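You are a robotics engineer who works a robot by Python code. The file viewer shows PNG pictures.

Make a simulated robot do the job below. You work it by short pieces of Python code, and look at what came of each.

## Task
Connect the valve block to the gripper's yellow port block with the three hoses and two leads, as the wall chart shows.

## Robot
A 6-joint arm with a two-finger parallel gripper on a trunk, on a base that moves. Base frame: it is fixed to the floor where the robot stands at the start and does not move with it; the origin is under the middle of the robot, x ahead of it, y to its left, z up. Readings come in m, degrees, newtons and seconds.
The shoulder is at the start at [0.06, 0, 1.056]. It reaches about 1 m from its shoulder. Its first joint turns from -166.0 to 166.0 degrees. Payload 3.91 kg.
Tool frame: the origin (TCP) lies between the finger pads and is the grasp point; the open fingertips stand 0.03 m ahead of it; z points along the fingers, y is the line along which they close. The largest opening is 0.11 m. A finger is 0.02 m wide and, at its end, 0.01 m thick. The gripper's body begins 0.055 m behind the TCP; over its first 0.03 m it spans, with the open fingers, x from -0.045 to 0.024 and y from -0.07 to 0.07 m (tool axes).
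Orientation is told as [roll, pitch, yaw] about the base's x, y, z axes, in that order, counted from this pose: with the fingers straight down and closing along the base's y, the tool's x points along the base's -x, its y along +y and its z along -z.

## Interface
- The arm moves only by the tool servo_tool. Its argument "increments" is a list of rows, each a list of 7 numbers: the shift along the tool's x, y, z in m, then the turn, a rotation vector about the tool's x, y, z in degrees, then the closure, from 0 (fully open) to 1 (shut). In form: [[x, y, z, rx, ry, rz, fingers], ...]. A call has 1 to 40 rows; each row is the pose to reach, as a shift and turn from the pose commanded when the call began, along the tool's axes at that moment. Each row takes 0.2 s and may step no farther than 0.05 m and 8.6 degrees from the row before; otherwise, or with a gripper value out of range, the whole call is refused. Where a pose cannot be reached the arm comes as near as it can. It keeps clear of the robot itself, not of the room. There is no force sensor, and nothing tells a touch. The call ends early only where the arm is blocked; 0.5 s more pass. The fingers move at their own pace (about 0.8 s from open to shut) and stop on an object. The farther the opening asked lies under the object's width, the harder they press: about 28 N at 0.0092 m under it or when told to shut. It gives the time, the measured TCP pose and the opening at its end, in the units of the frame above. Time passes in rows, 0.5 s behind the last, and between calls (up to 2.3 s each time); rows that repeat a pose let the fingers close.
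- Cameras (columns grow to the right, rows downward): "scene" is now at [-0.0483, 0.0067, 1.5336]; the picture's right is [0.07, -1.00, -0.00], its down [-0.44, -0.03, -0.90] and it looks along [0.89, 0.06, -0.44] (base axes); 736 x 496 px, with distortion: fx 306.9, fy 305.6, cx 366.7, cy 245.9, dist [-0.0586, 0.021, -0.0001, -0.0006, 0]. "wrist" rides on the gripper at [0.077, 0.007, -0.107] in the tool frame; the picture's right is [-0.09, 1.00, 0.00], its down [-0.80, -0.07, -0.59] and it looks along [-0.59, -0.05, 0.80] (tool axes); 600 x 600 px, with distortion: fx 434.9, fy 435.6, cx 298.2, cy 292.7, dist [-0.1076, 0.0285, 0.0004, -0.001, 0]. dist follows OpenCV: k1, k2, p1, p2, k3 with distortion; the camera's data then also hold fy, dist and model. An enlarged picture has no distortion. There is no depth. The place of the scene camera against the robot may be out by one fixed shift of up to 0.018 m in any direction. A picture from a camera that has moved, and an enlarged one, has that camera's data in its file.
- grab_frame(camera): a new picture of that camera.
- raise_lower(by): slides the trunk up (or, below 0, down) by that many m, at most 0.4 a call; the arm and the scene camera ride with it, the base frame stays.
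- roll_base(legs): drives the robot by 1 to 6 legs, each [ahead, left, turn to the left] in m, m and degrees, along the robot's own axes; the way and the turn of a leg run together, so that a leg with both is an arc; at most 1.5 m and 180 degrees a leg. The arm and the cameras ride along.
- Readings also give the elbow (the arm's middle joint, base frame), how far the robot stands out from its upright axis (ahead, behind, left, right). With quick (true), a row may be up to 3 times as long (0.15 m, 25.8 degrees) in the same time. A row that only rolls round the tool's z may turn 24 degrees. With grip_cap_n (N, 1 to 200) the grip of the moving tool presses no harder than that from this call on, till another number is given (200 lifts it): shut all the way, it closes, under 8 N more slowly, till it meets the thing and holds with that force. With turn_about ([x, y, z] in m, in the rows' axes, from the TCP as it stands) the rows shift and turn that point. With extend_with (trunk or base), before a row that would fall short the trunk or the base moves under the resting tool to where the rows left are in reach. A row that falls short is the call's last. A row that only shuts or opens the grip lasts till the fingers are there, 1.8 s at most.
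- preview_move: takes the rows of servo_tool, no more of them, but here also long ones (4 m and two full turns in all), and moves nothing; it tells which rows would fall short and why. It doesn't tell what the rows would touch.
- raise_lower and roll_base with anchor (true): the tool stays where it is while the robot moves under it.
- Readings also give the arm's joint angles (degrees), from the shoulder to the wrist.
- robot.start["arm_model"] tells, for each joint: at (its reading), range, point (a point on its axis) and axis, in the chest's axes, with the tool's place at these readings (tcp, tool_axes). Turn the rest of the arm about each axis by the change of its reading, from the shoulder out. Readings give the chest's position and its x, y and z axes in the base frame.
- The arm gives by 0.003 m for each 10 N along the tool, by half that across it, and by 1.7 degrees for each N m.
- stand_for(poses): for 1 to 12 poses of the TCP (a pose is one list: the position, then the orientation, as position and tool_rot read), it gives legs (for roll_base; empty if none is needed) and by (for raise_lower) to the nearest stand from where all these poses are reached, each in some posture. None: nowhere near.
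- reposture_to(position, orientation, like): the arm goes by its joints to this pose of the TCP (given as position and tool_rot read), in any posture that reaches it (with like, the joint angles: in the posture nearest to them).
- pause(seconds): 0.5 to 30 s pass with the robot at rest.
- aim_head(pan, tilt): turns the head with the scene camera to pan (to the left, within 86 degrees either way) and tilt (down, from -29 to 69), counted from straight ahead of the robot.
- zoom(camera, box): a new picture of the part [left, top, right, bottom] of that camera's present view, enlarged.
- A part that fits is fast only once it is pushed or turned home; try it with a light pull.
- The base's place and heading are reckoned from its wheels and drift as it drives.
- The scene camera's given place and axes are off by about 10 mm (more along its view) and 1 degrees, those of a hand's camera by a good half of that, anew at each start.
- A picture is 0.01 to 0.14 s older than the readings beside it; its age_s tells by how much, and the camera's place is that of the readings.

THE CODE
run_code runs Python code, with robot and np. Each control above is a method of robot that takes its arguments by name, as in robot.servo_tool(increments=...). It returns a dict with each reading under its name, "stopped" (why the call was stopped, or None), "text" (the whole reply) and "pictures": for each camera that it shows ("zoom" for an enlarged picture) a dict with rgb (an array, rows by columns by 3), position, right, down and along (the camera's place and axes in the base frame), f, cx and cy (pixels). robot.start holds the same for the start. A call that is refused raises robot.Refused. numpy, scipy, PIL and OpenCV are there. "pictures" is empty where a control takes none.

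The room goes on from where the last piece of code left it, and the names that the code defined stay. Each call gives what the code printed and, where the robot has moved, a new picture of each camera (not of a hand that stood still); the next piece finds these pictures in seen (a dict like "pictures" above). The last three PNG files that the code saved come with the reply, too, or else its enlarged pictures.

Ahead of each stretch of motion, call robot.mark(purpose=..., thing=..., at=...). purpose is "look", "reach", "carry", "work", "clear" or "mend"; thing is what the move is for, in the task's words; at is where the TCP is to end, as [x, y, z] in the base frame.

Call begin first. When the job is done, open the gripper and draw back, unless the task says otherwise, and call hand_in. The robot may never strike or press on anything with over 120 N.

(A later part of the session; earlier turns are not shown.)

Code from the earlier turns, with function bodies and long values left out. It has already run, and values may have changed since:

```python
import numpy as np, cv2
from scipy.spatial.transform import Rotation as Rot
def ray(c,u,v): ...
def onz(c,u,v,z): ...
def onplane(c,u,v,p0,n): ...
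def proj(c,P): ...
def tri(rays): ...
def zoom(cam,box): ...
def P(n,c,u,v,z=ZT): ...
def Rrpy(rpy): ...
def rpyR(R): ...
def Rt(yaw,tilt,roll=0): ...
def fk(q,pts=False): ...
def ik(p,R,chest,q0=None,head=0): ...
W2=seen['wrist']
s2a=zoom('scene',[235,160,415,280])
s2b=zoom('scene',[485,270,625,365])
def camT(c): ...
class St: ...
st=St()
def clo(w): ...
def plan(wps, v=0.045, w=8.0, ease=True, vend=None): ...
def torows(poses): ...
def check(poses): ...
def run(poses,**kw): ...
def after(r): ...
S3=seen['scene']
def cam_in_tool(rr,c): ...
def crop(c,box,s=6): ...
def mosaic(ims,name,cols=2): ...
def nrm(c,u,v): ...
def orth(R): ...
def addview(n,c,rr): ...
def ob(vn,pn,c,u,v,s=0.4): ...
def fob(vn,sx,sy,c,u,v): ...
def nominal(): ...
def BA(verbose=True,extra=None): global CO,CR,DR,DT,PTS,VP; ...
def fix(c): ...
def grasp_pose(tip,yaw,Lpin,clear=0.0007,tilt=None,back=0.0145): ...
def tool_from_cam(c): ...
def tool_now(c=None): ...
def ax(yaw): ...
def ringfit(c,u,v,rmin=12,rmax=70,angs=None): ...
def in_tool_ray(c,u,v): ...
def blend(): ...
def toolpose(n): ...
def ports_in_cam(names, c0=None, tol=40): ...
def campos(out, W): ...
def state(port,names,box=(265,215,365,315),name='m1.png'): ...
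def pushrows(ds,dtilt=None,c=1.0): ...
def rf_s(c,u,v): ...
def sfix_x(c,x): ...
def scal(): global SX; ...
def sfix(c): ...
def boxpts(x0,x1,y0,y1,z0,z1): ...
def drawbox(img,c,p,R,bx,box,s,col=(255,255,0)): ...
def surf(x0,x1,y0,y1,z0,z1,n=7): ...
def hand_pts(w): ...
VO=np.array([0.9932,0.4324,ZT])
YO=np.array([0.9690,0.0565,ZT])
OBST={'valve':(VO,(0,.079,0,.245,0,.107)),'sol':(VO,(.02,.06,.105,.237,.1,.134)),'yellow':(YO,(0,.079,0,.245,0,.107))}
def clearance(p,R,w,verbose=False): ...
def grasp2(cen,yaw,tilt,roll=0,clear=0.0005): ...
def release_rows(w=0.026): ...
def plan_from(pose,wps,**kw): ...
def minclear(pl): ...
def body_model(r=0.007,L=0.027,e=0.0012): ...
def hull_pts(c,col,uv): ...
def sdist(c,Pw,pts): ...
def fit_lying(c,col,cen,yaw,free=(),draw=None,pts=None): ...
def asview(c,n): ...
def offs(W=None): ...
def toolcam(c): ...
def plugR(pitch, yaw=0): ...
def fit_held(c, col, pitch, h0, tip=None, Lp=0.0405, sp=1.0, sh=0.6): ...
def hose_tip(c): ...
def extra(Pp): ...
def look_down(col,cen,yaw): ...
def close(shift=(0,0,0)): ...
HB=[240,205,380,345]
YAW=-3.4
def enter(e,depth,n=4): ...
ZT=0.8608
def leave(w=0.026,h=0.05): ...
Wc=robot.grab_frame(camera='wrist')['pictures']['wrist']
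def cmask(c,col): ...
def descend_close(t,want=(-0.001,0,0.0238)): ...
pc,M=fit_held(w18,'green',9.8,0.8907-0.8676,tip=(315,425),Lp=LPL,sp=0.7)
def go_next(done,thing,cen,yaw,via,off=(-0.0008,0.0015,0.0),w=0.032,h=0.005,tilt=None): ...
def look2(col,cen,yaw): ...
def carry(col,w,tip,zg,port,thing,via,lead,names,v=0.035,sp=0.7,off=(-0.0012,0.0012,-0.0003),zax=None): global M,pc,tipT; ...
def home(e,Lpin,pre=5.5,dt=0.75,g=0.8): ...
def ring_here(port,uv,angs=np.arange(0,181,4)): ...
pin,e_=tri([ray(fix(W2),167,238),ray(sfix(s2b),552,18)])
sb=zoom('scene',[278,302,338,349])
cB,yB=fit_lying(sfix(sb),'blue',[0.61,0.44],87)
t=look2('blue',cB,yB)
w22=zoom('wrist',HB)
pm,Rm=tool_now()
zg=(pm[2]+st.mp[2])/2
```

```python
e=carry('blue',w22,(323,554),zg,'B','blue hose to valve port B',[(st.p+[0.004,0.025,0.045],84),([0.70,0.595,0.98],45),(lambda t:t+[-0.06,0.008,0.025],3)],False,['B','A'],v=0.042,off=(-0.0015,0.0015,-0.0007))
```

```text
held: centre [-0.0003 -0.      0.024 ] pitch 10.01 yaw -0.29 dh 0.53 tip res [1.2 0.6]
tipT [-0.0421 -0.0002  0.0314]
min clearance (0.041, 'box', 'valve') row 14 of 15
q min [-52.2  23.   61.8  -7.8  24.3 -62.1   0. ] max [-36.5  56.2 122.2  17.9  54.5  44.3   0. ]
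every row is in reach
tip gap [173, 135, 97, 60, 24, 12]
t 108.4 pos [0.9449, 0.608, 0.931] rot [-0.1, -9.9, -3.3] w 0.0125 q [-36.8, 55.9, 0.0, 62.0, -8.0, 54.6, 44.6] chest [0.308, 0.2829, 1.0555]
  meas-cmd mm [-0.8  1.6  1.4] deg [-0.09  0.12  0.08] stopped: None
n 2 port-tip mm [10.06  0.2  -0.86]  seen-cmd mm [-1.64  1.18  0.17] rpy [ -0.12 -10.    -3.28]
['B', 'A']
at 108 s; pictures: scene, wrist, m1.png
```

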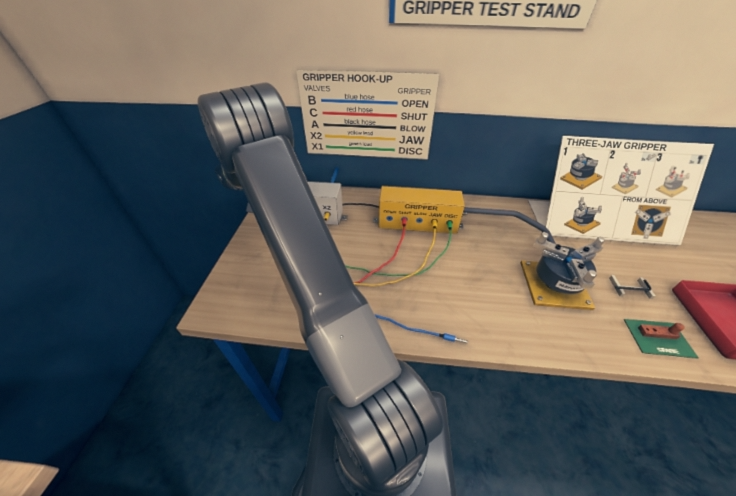

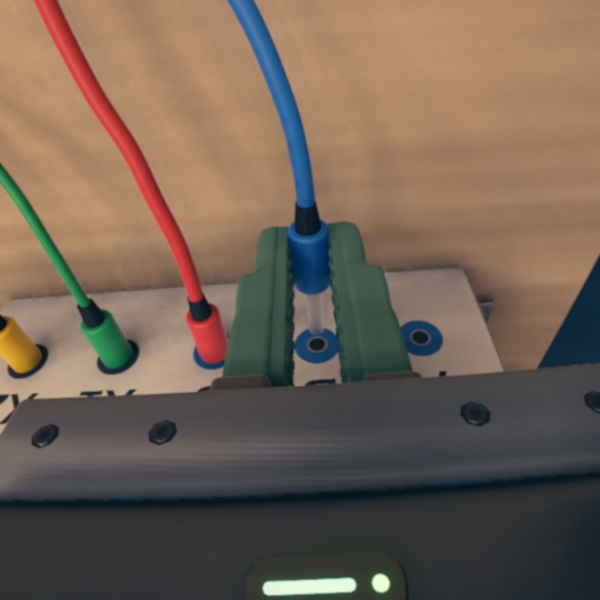

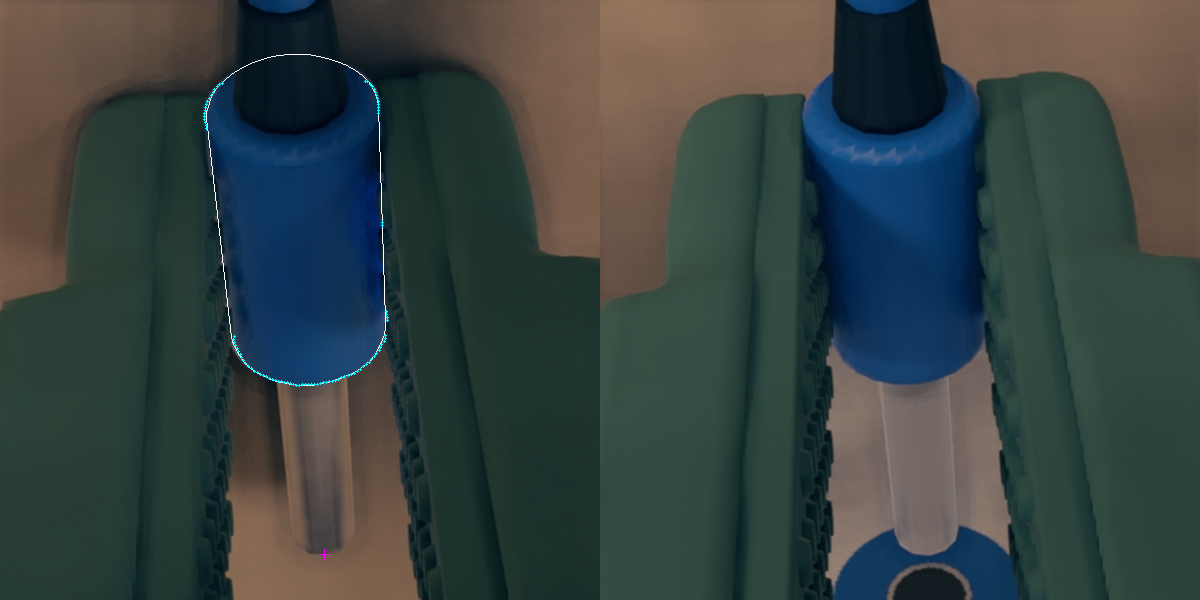

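```python
robot.mark(purpose='work',thing='blue hose into valve port B',at=(st.p+ax(YAW)*0.04).tolist())
r=enter([e[0],0.15,-0.45],3.5)
def state2(port,names):
    # as state(), plus the half of the target's ring that shows beside the pin
    global PTS
    e=state(port,names,box=HB);return e
e=state('B',['A'],box=HB)
```

```text
t 109.6 pos [0.957, 0.6064, 0.9294] rot [-0.1, -9.9, -3.3] w 0.0125 q [-36.0, 57.4, 0.0, 59.2, -7.8, 55.9, 43.6] chest [0.3079, 0.2829, 1.0555]
  meas-cmd mm [-2.2  0.7  0.2] deg [-0.09  0.12  0.08] stopped: None
n 1 port-tip mm [-3.46  0.31  0.09]  seen-cmd mm [-1.67  0.95 -0.31] rpy [-0.1  -9.99 -3.34]
at 110 s; pictures: scene, wrist, m1.png
```

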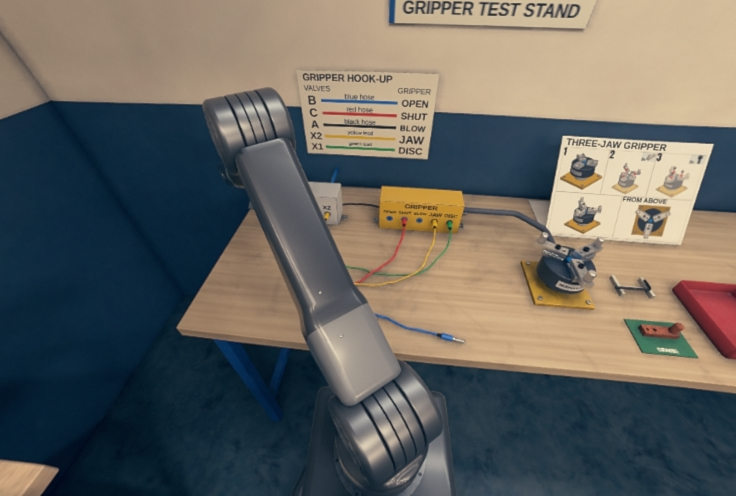

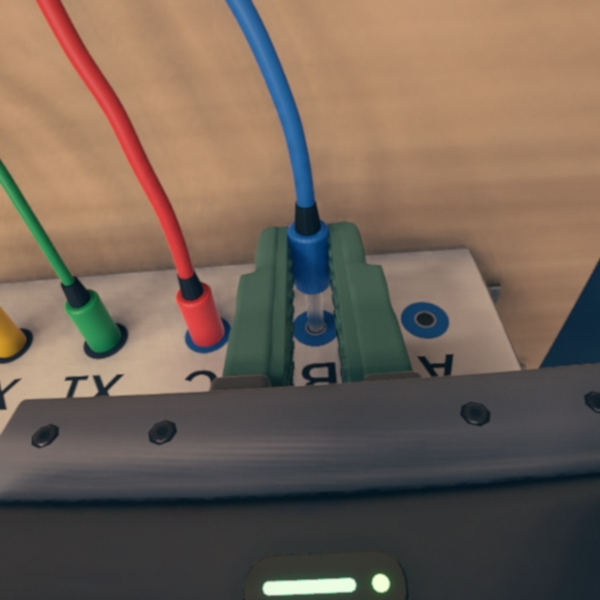

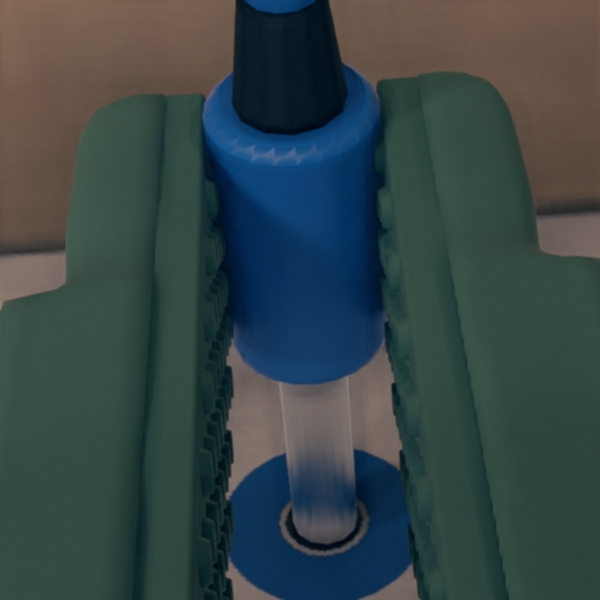

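```python
r=home([e[0],0.1,0],30.2,6.3,dt=0.9)
e=state('B',['A'],box=HB)
```

```text
t 111.4 pos [0.9838, 0.6055, 0.929] rot [-0.3, -10.9, -3.3] w 0.0125 q [-34.7, 60.2, 0.0, 53.6, -8.1, 58.2, 42.1] chest [0.306, 0.2827, 1.0558]
  meas-cmd mm [-8.4  1.6 -0.2] deg [-0.29  0.03  0.04] stopped: None
n 1 port-tip mm [-30.17   0.1   -0.13]  seen-cmd mm [-8.35  1.17 -0.81] rpy [ -0.33 -10.85  -3.29]
at 111 s; pictures: scene, wrist, m1.png
```

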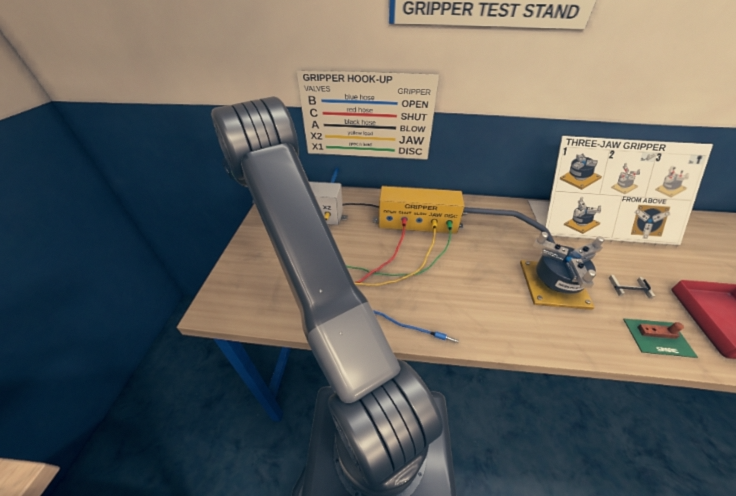

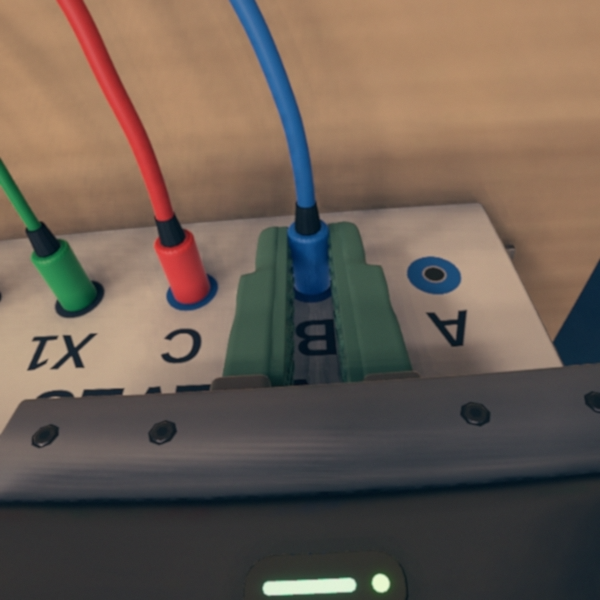

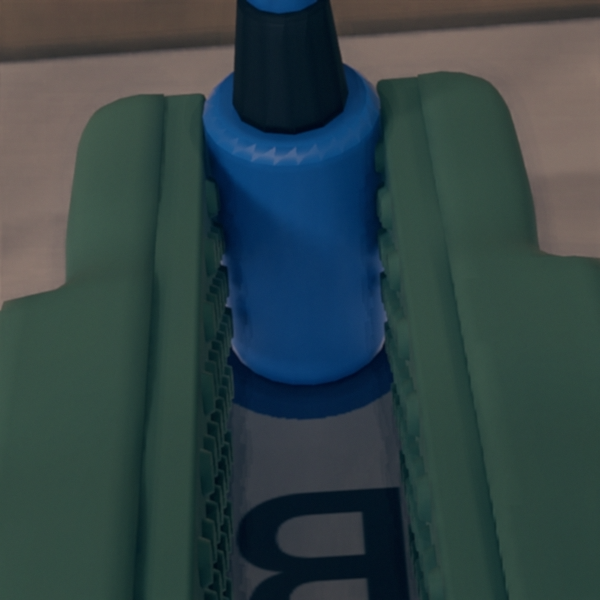

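```python
z0=st.z
r=run(pushrows([0.0016],[-0.4]))
e=state('B',['A'],box=HB);mosaic([z0,st.z],'m1.png')
```

```text
t 111.8 pos [0.9838, 0.6055, 0.929] rot [-0.3, -10.9, -3.3] w 0.0125 q [-34.7, 60.2, 0.0, 53.6, -8.0, 58.2, 42.1] chest [0.3058, 0.2827, 1.0558]
  meas-cmd mm [-10.    1.7  -0.2] deg [-0.32 -0.37  0.04] stopped: None
n 1 port-tip mm [-30.17   0.1   -0.14]  seen-cmd mm [-9.95  1.17 -0.81] rpy [ -0.33 -10.85  -3.29]
at 112 s; pictures: scene, wrist, m1.png
```

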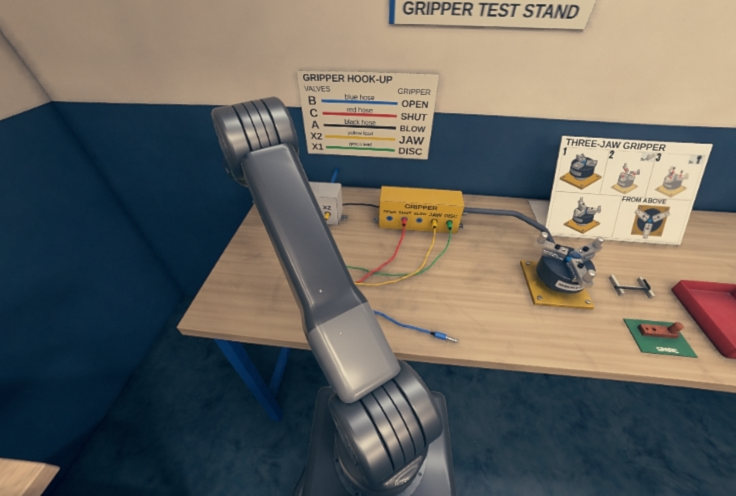

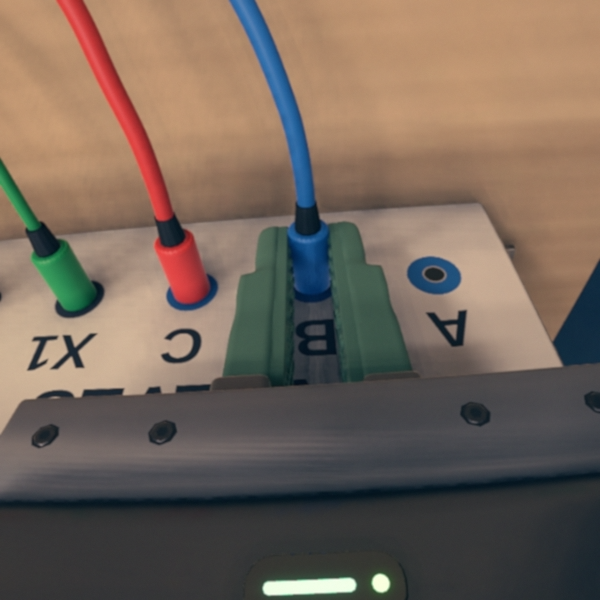

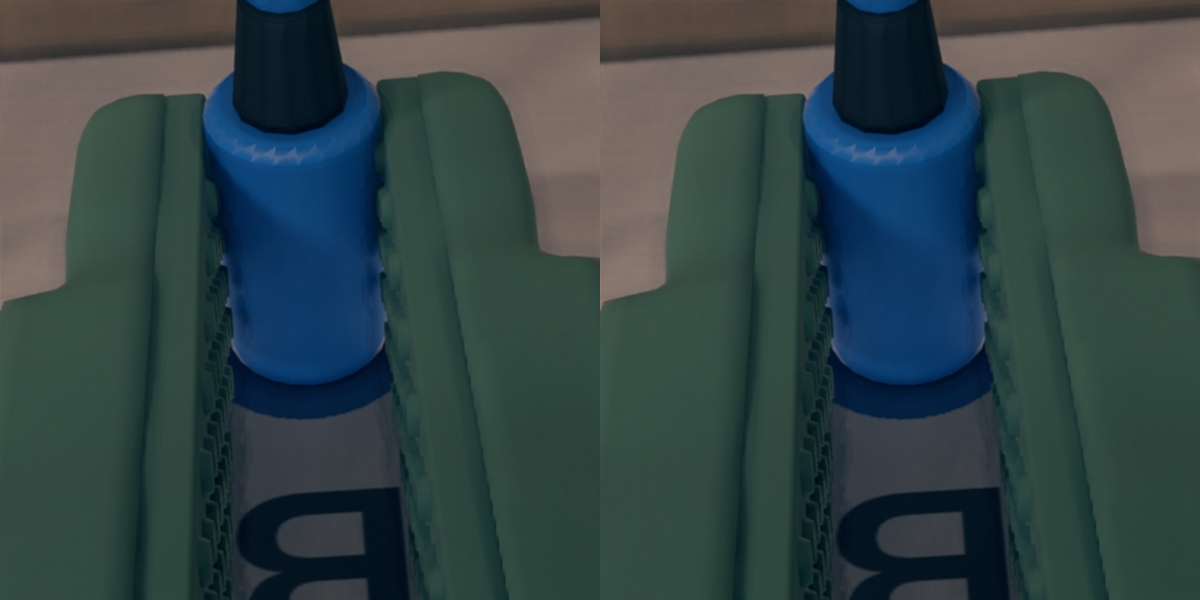

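```python
r=run(pushrows([-0.005,-0.009,-0.0108],[-0.2,-0.4,-0.5]))
e=state('B',['A'],box=HB);zz=st.z
sb=zoom('scene',[412,312,472,359]);cB,yB=fit_lying(sfix(sb),'blue',[0.60,0.15],-110);i1=st.im
mosaic([zz,i1],'m1.png')
```

```text
t 112.9 pos [0.9836, 0.6054, 0.9291] rot [-0.2, -10.6, -3.3] w 0.0125 q [-34.8, 59.7, 0.0, 54.3, -7.8, 57.8, 42.1] chest [0.3114, 0.2832, 1.0559]
  meas-cmd mm [ 0.6  1.  -0.1] deg [-0.23 -0.58  0.06] stopped: None
n 1 port-tip mm [-29.94   0.11  -0.01]  seen-cmd mm [ 0.72  1.08 -0.71] rpy [ -0.16 -10.58  -3.3 ]
blue centre [0.6033 0.1489 0.8676] yaw -107.24  rms 0.6 113
at 113 s; pictures: scene, wrist, m1.png
```

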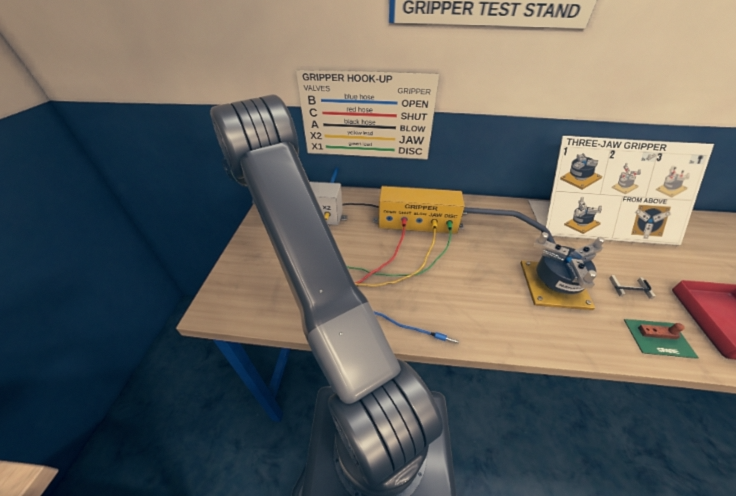

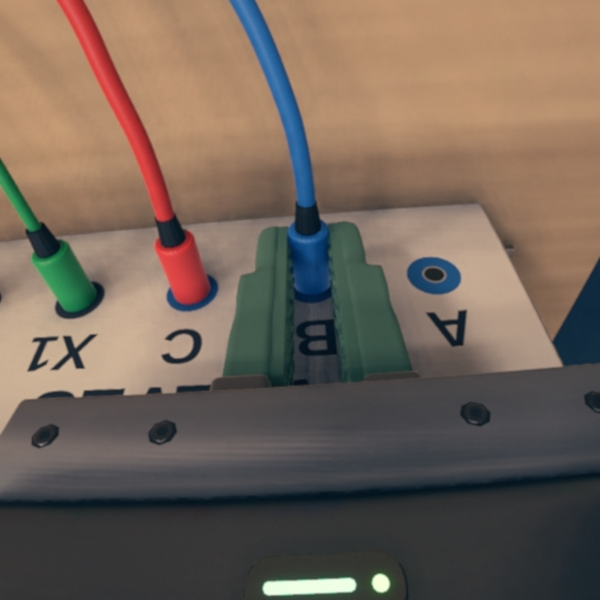

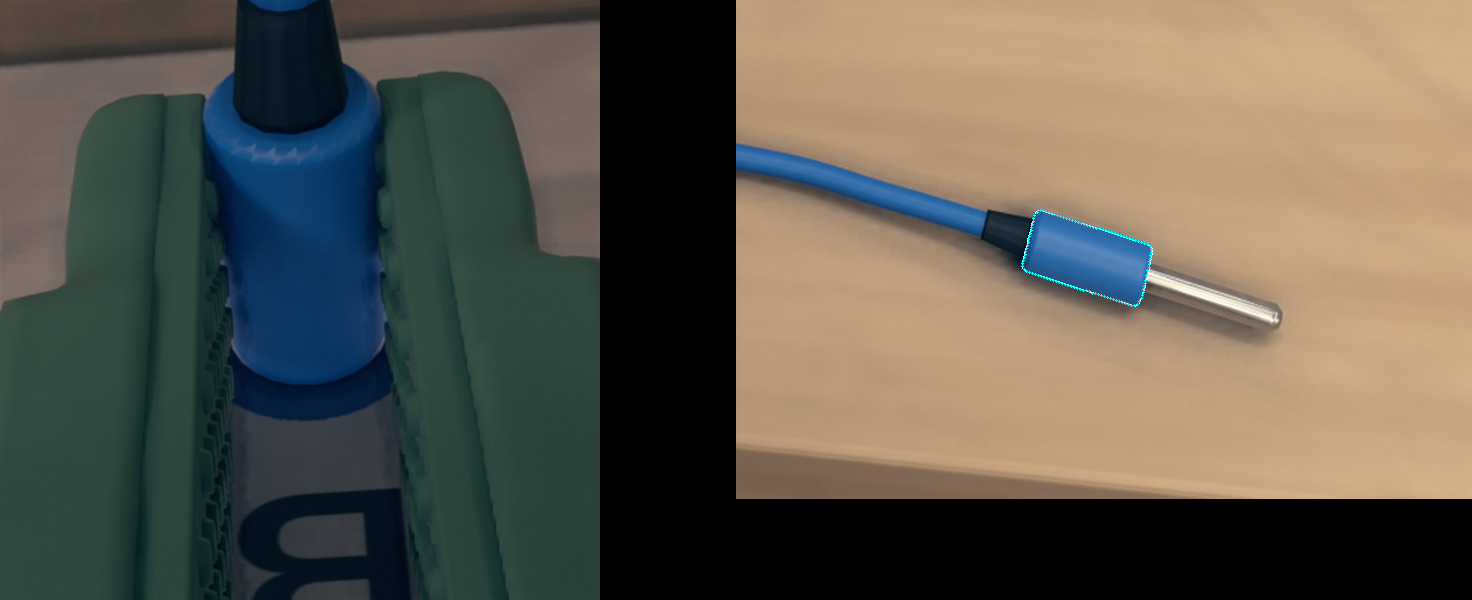

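```python
z0=zz
r=run(pushrows([-0.0012,-0.0022]))
e=state('B',['A'],box=HB);mosaic([z0,st.z],'m1.png')
```

```text
t 113.5 pos [0.983, 0.6042, 0.9294] rot [0.0, -10.2, -3.3] w 0.0125 q [-34.7, 59.6, 0.0, 54.2, -7.5, 58.3, 41.8] chest [0.3118, 0.283, 1.0559]
  meas-cmd mm [ 2.2 -0.3  0.2] deg [-0.01 -0.19  0.1 ] stopped: None
n 1 port-tip mm [-29.08   0.21  -0.16]  seen-cmd mm [ 2.22  0.89 -0.24] rpy [ -0.05 -10.2   -3.27]
at 114 s; pictures: scene, wrist, m1.png
```

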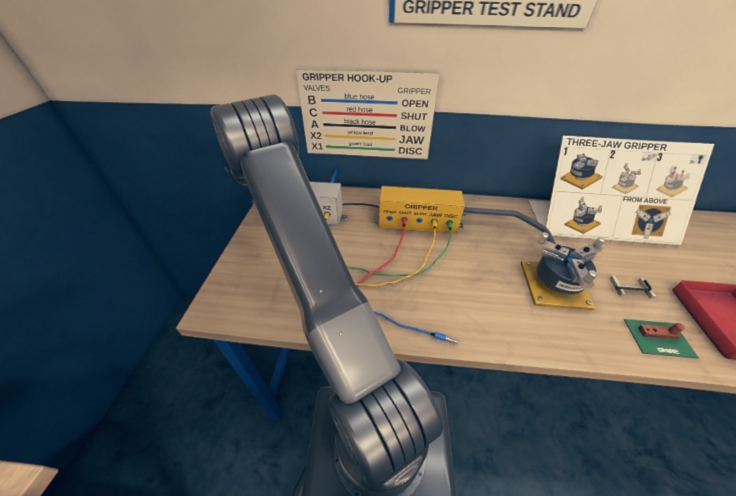

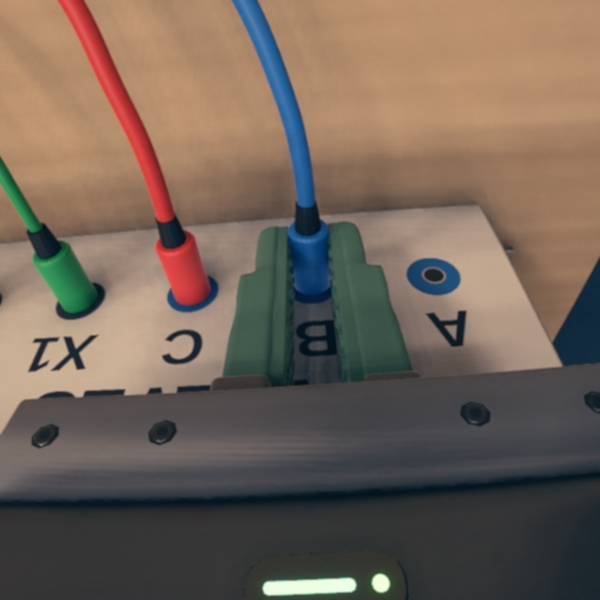

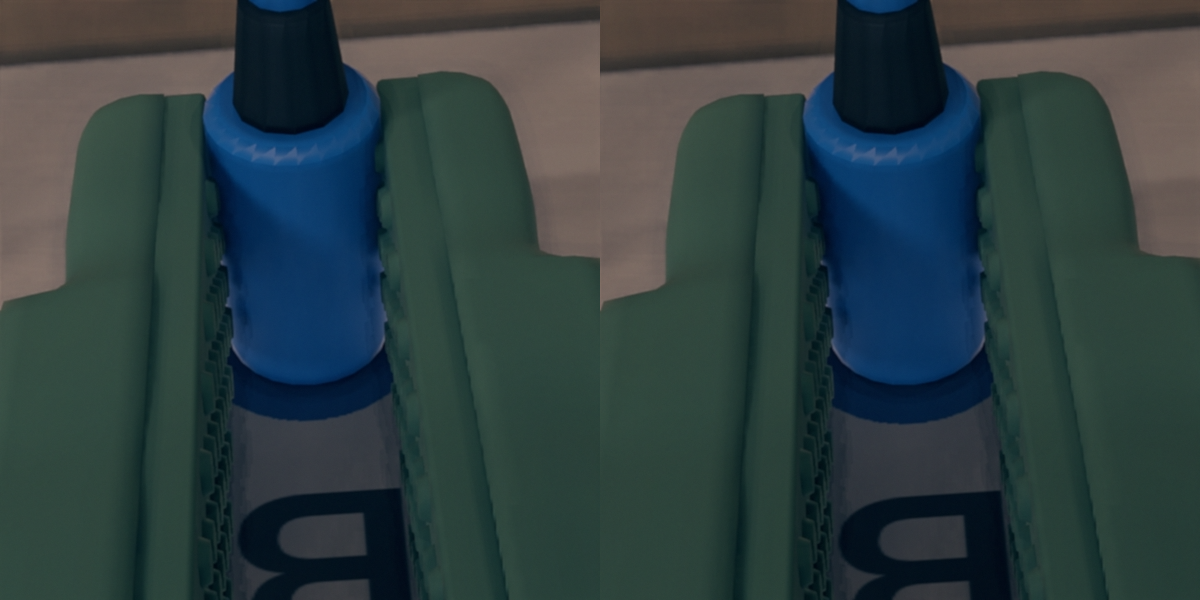

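```python
import os,glob
fs=sorted(glob.glob('*.png'));print(len(fs),[f for f in fs if 'zoom' not in f][-110:])
sv=zoom('scene',[190,140,330,240])
```

```text
2 ['m1.png', 'm2.png']
at 114 s; pictures: 396_zoom.png
```

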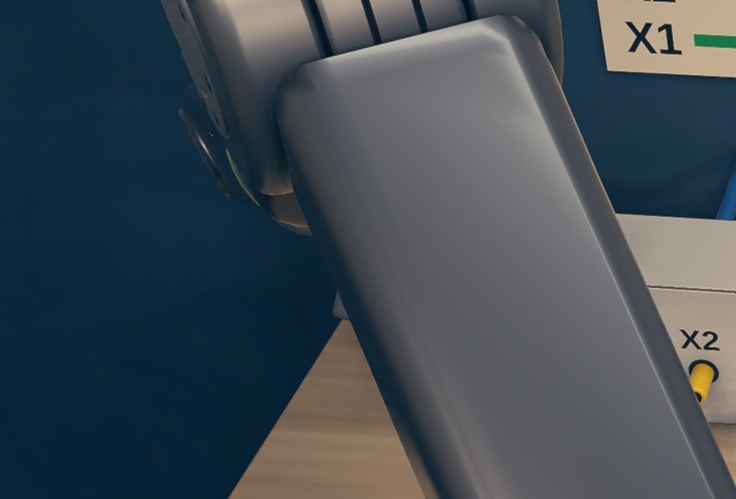

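```python
scal()
c=sfix(s2a)
zt=onplane(c,413,160,PTS['X2'],ax(YAW))[2];print('block top',zt)
Bv=Rot.from_euler('z',YAW,degrees=True).as_matrix()
def rel(P): return (Bv.T@(P-PTS['B'])*1000).round(1)
for uv in [(119,127),(159,130),(178,131),(217,133),(236,134),(275,137)]: print('sol foot',rel(onz(c,*uv,zt)))
foot=onz(c,217,133,zt)
for uv in [(171,97),(212,99),(229,99),(271,101)]: print('sol top',rel(onplane(c,*uv,foot,ax(YAW))))
cw=fix(Wc)
for uv in [(280,374),(345,370),(497,360),(570,354)]: print('wrist: sol foot',rel(onz(cw,*uv,zt)))
print('top edge',rel(onplane(cw,100,358,PTS['B'],ax(YAW))),rel(onplane(cw,500,333,PTS['B'],ax(YAW))))
p3,R3=toolpose('W3');c3=sfix(S3)
for yy in (-0.015,-0.025):
  for uv in [(301,555),(366,555),(366,485),(301,485)]:
    u=480+uv[0]/6-.5;v=150+uv[1]/6-.5;P_=onplane(c3,u,v,p3+R3@[0,yy,0],R3[:,1]);print(yy,uv,R3.T@(P_-p3))
for uv in [(290,640),(140,640),(290,600)]:
    u=480+uv[0]/6-.5;v=150+uv[1]/6-.5;P_=onplane(c3,u,v,p3+R3@[0,-0.056,0],R3[:,1]);print('rail',uv,R3.T@(P_-p3))
mosaic([crop(s2a,(80,40,330,200),4),crop(Wc,(250,320,600,420),3)],'m1.png',cols=1)
```

```text
[-5.0324  2.9262 -9.8408] [ 0.1434 -0.3967  0.0999] [ 0.7  0.2 -1.2 -0.5 -0.8 -0.3  0.6  0.1  1.2 -0.2  0.6 -0.   0.7  0.2  0.5  0.4  0.3 -0.3  0.3  0.3 -0.7  0.3 -0.8  0.3 -1.2 -0.3 -0.4  0.2 -0.8  0.1 -0.4
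  0.1]
block top 0.9703614817452481
sol foot [18.2 62.3 65. ]
sol foot [17.6 30.3 65. ]
sol foot [17.9 15.3 65. ]
sol foot [ 18.5 -15.3  65. ]
sol foot [ 18.8 -30.2  65. ]
sol foot [ 18.1 -60.9  65. ]
sol top [18.5 14.5 94.7]
sol top [ 18.5 -17.3  95.2]
sol top [ 18.5 -30.6  96.1]
sol top [ 18.5 -62.8  96.6]
wrist: sol foot [ 20.4 -62.4  65. ]
wrist: sol foot [ 20.6 -35.2  65. ]
wrist: sol foot [21.8 29.4 65. ]
wrist: sol foot [22.  61.7 65. ]
top edge [  -0.  -132.3   65.7] [ 0.  24.1 66.7]
-0.015 (301, 555) [-0.0249 -0.015  -0.0619]
-0.015 (366, 555) [-0.0445 -0.015  -0.062 ]
-0.015 (366, 485) [-0.0445 -0.015  -0.0915]
-0.015 (301, 485) [-0.0254 -0.015  -0.0917]
-0.025 (301, 555) [-0.0254 -0.025  -0.07  ]
-0.025 (366, 555) [-0.0447 -0.025  -0.0702]
-0.025 (366, 485) [-0.0447 -0.025  -0.0991]
-0.025 (301, 485) [-0.0259 -0.025  -0.0993]
rail (290, 640) [-0.0232 -0.056  -0.0596]
rail (140, 640) [ 0.0227 -0.056  -0.0579]
rail (290, 600) [-0.0235 -0.056  -0.0767]
at 114 s; pictures: m1.png
```

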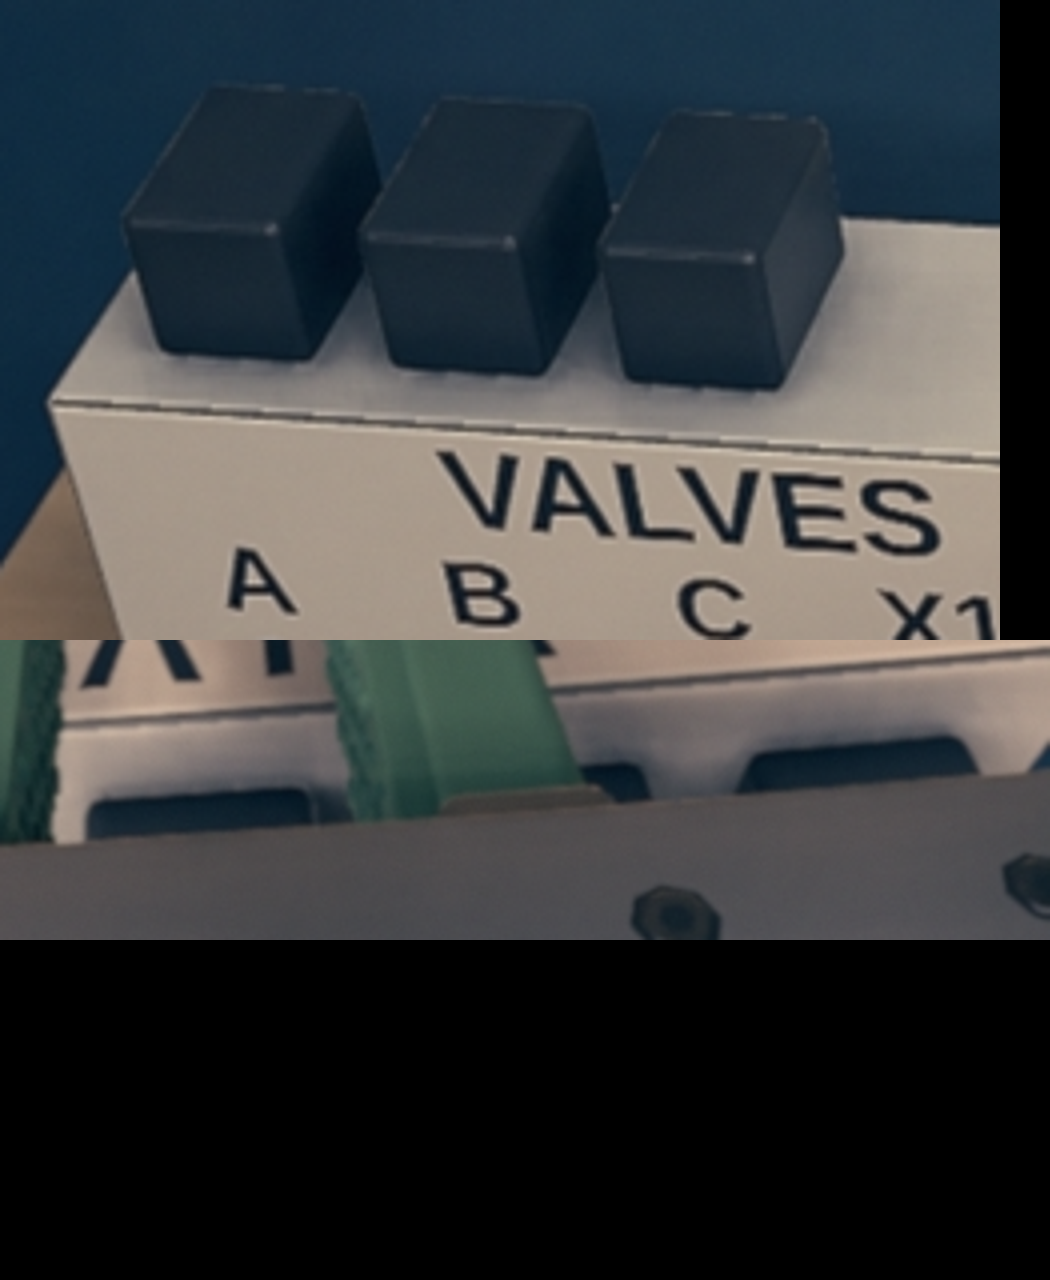

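```python
OBST['sol']=(VO,(.016,.06,.105,.237,.1,.141));OBST['valve']=(VO,(0,.079,0,.245,0,.110));OBST['yellow']=(YO,(0,.079,0,.245,0,.110))
VO[:2]=(PTS['X2']-Bv@[0,0.0315,0])[:2];YO[:2]=(PTS['DISC']-Bv@[0,0.0315,0])[:2];VO[2]=YO[2]=ZT;Bm=Bv
_hp=hand_pts
def hand_pts(w):
    d=_hp(w);d['box']=surf(-.045,-.024,-.025,.025,-.105,-.057);return d
neutral=np.array([-0.0016,0.0011,-0.0003])
cplug=PTS['B']-ax(YAW)*(0.013+0.001)
Rn=Rt(YAW,18);pcn=np.array([-0.002,0,0.022]);pn=cplug-Rn@pcn
print('clear now',clearance(cplug+ax(YAW)*0.0005-Rt(YAW,10.85)@pc,Rt(YAW,10.85),0.0125),'then',clearance(pn+ax(YAW)*0.001,Rn,0.0125))
robot.mark(purpose='mend',thing='blue hose in valve port B, new grip',at=pn.tolist())
p0=st.p+ax(YAW)*0.003;pn_c=pn-Bv@neutral
rows=[(p0,st.R,clo(0.022)),(p0,st.R,clo(0.022)),((p0+pn_c)/2,Rt(YAW,14),clo(0.022)),(pn_c,Rn,clo(0.022)),(pn_c,Rn,clo(0.022))]
r=run(rows)
w=zoom('wrist',HB)
tipT=pcn+plugR(18)[:,0]*0.0425
e=state('B',['A'],box=HB)
```

```text
clear now (0.0008, 'box', 'sol') then (0.0029, 'fing', 'valve')
t 114.7 pos [0.9794, 0.6075, 0.9266] rot [0.0, -17.8, -3.6] w 0.0214 q [-36.3, 57.7, 0.0, 61.7, -15.2, 47.7, 49.1] chest [0.3079, 0.2825, 1.0557]
  meas-cmd mm [-0.4  3.   0.6] deg [ 0.01  0.2  -0.2 ] stopped: None
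n 1 port-tip mm [-28.74  -1.48   0.08]  seen-cmd mm [-1.28  2.68 -0.19] rpy [  0.04 -17.8   -3.55]
at 115 s; pictures: scene, wrist, m1.png
```

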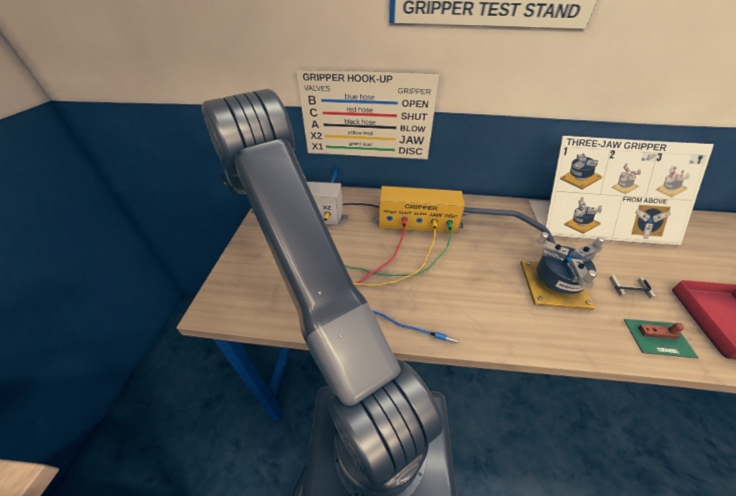

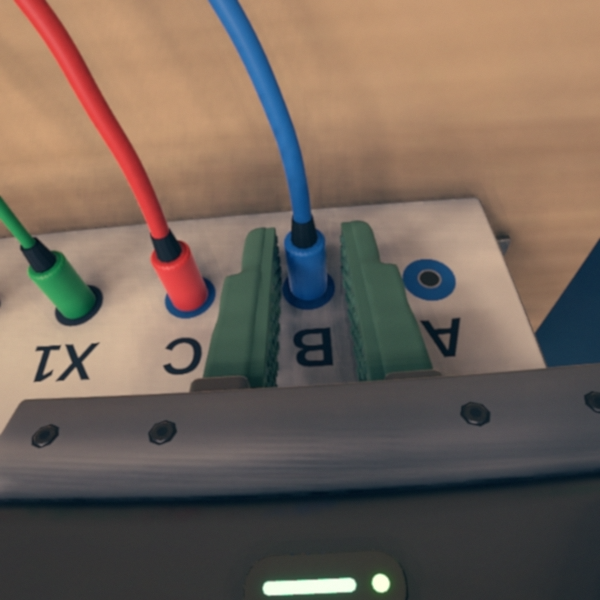

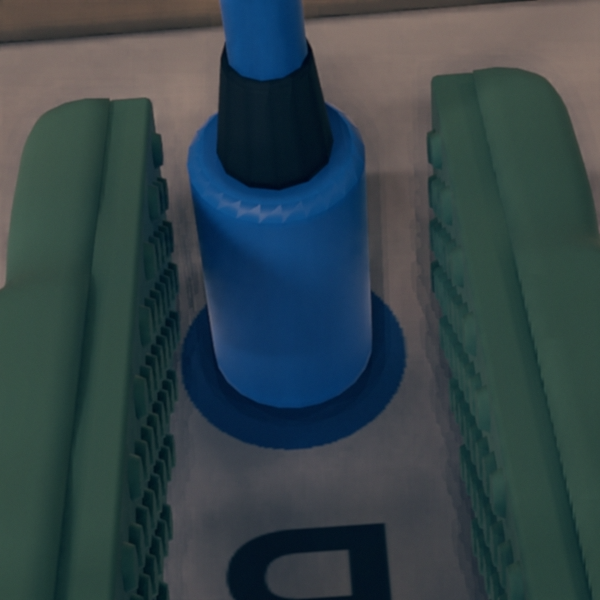

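```python
r=close(Bv@[0,-0.0012,0])
z0=zoom('wrist',HB);e=state('B',['A'],box=HB)
robot.mark(purpose='work',thing='blue hose into valve port B',at=(st.p+ax(YAW)*0.001).tolist())
r=run(pushrows([0.003,0.006,0.008,0.0085],[0.2,0.4,0.5,0.5]))
e=state('B',['A'],box=HB);mosaic([z0,st.z],'m1.png')
```

```text
t 115.3 pos [0.9788, 0.6044, 0.9258] rot [0.1, -17.6, -3.4] w 0.0125 q [-36.1, 57.6, 0.0, 61.9, -15.2, 47.6, 48.8] chest [0.3082, 0.2825, 1.0557]
  meas-cmd mm [-1.   1.1 -0.2] deg [0.12 0.39 0.03] stopped: None
n 1 port-tip mm [-29.36   0.32   0.65]  seen-cmd mm [-0.6   1.91 -0.61] rpy [  0.1  -17.61  -3.4 ]
t 116.2 pos [0.98, 0.6062, 0.9263] rot [0.0, -17.5, -3.2] w 0.0125 q [-35.9, 58.1, 0.0, 60.9, -14.6, 48.2, 48.0] chest [0.3069, 0.2827, 1.0557]
  meas-cmd mm [-8.3  3.4  0.3] deg [0.06 1.   0.2 ] stopped: None
n 1 port-tip mm [-30.26   0.11   0.42]  seen-cmd mm [-8.16  1.97 -0.27] rpy [ -0.03 -17.5   -3.14]
at 116 s; pictures: scene, wrist, m1.png
```

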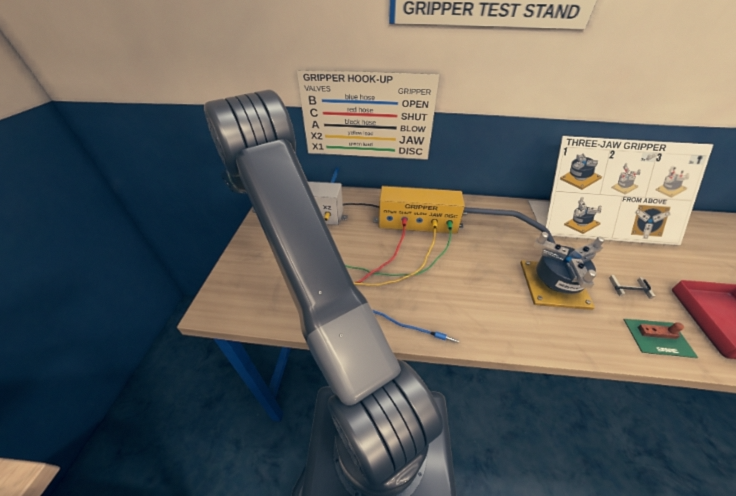

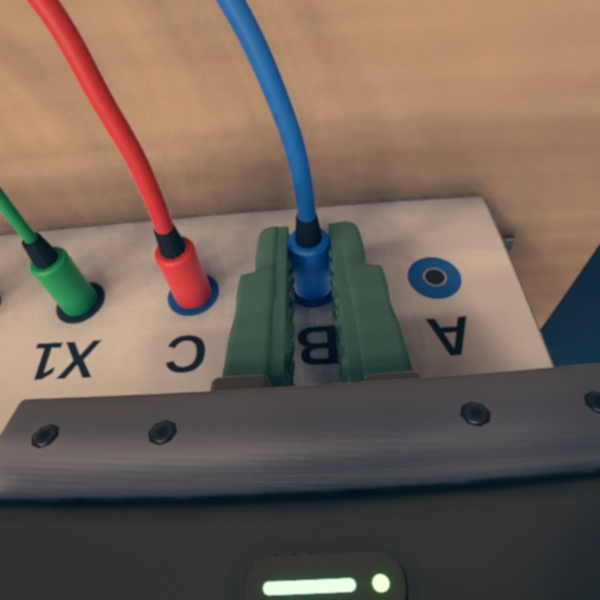

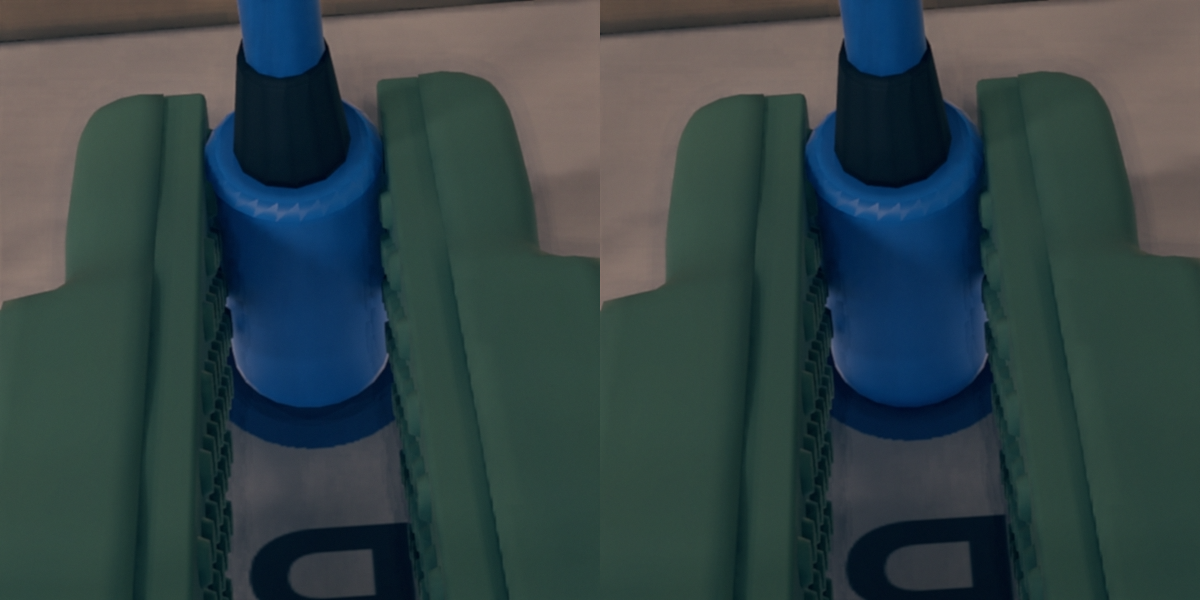

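```python
z0=st.z
r=run(pushrows([-0.005,-0.009,-0.0108],[-0.4,-0.8,-1.1]))
e=state('B',['A'],box=HB);mosaic([z0,st.z],'m1.png')
```

```text
t 117.2 pos [0.9798, 0.6061, 0.9262] rot [0.5, -17.7, -3.3] w 0.0125 q [-36.1, 57.5, 0.0, 62.0, -14.9, 47.4, 48.5] chest [0.3108, 0.2829, 1.055]
  meas-cmd mm [2.3 2.7 0.2] deg [ 0.46 -0.33  0.25] stopped: None
n 1 port-tip mm [-30.24   0.1    0.53]  seen-cmd mm [ 2.55  1.87 -0.57] rpy [  0.43 -17.7   -3.32]
at 117 s; pictures: scene, wrist, m1.png
```

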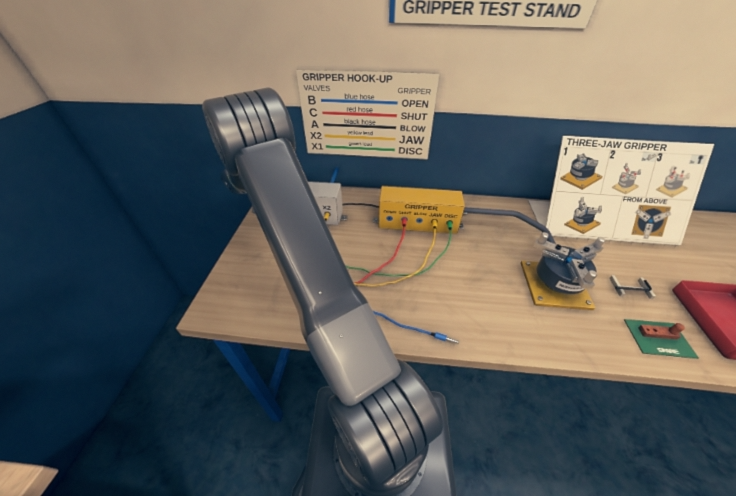

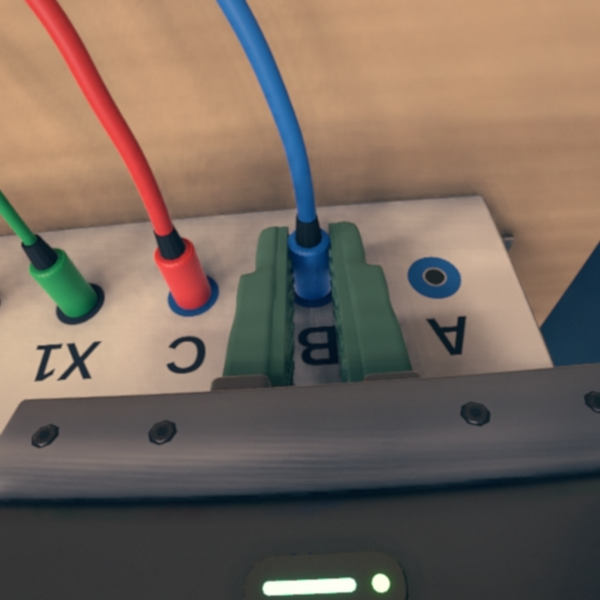

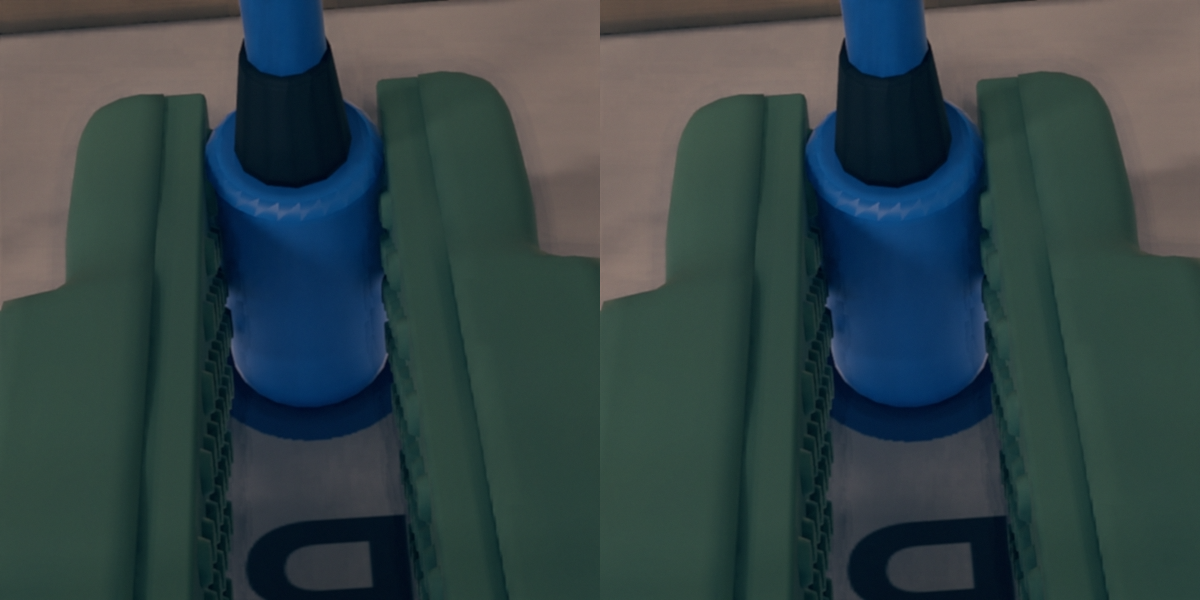

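```python
sb=zoom('scene',[412,312,472,359]);cB,yB=fit_lying(sfix(sb),'blue',[0.60,0.15],-110)
pg,Rg=grasp2(cB,yB,10);print(ik(pg,Rg,np.array(st.chest),[15,30,0,125,-30,20,110],0.26))
r=go_next('blue hose in B','blue hose, right plug',cB+[0.0005,0,0],yB,[([0.78,0.36,1.01],-52)],w=0.032,off=(-0.001,0.001,0),h=0.007)
t=look2('blue',cB,yB);mosaic([st.Wc,st.im],'m1.png')
```

```text
blue centre [0.6034 0.1491 0.8676] yaw -107.26  rms 0.57 113
(array([  9.8904,  31.7925,   0.    , 134.1466, -33.1356,  18.2549, 129.5462]), np.float64(1.972192262701252e-14))
t 118.4 pos [0.9607, 0.6051, 0.975] rot [-0.1, -17.5, -3.4] w 0.0266 q [-37.2, 52.3, 0.0, 63.3, -14.6, 51.8, 48.6] chest [0.3092, 0.2829, 1.056]
  meas-cmd mm [-0.8  0.8 -1. ] deg [-0.1  -0.09 -0.03] stopped: None
min clearance (0.0319, 'fing', 'valve') row 0 of 16
q min [-36.3  17.   67.4 -29.7  20.2  51.6   0. ] max [  9.3  49.7 133.  -13.   51.2 126.5   0. ]
every row is in reach
t 122.1 pos [0.6058, 0.1535, 0.897] rot [-0.2, -9.8, -107.4] w 0.0318 q [8.8, 31.1, 0.0, 133.0, -29.2, 20.0, 126.7] chest [0.3081, 0.2814, 1.0564]
  meas-cmd mm [-0.7  0.3 -2.1] deg [ 0.25  0.13 -0.17] stopped: None
blue centre [0.604  0.1521 0.8681] yaw -107.99 {'r': 0.0068, 'L': 0.026} rms 1.08 159
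blue centre [0.6038 0.1516 0.8676] yaw -108.02  rms 1.11 159
tool [0.6061 0.1552 0.8966] plug in tool [ 0.0009 -0.0009  0.0293] yaw err -0.78
at 122 s; pictures: scene, wrist, m1.png
```

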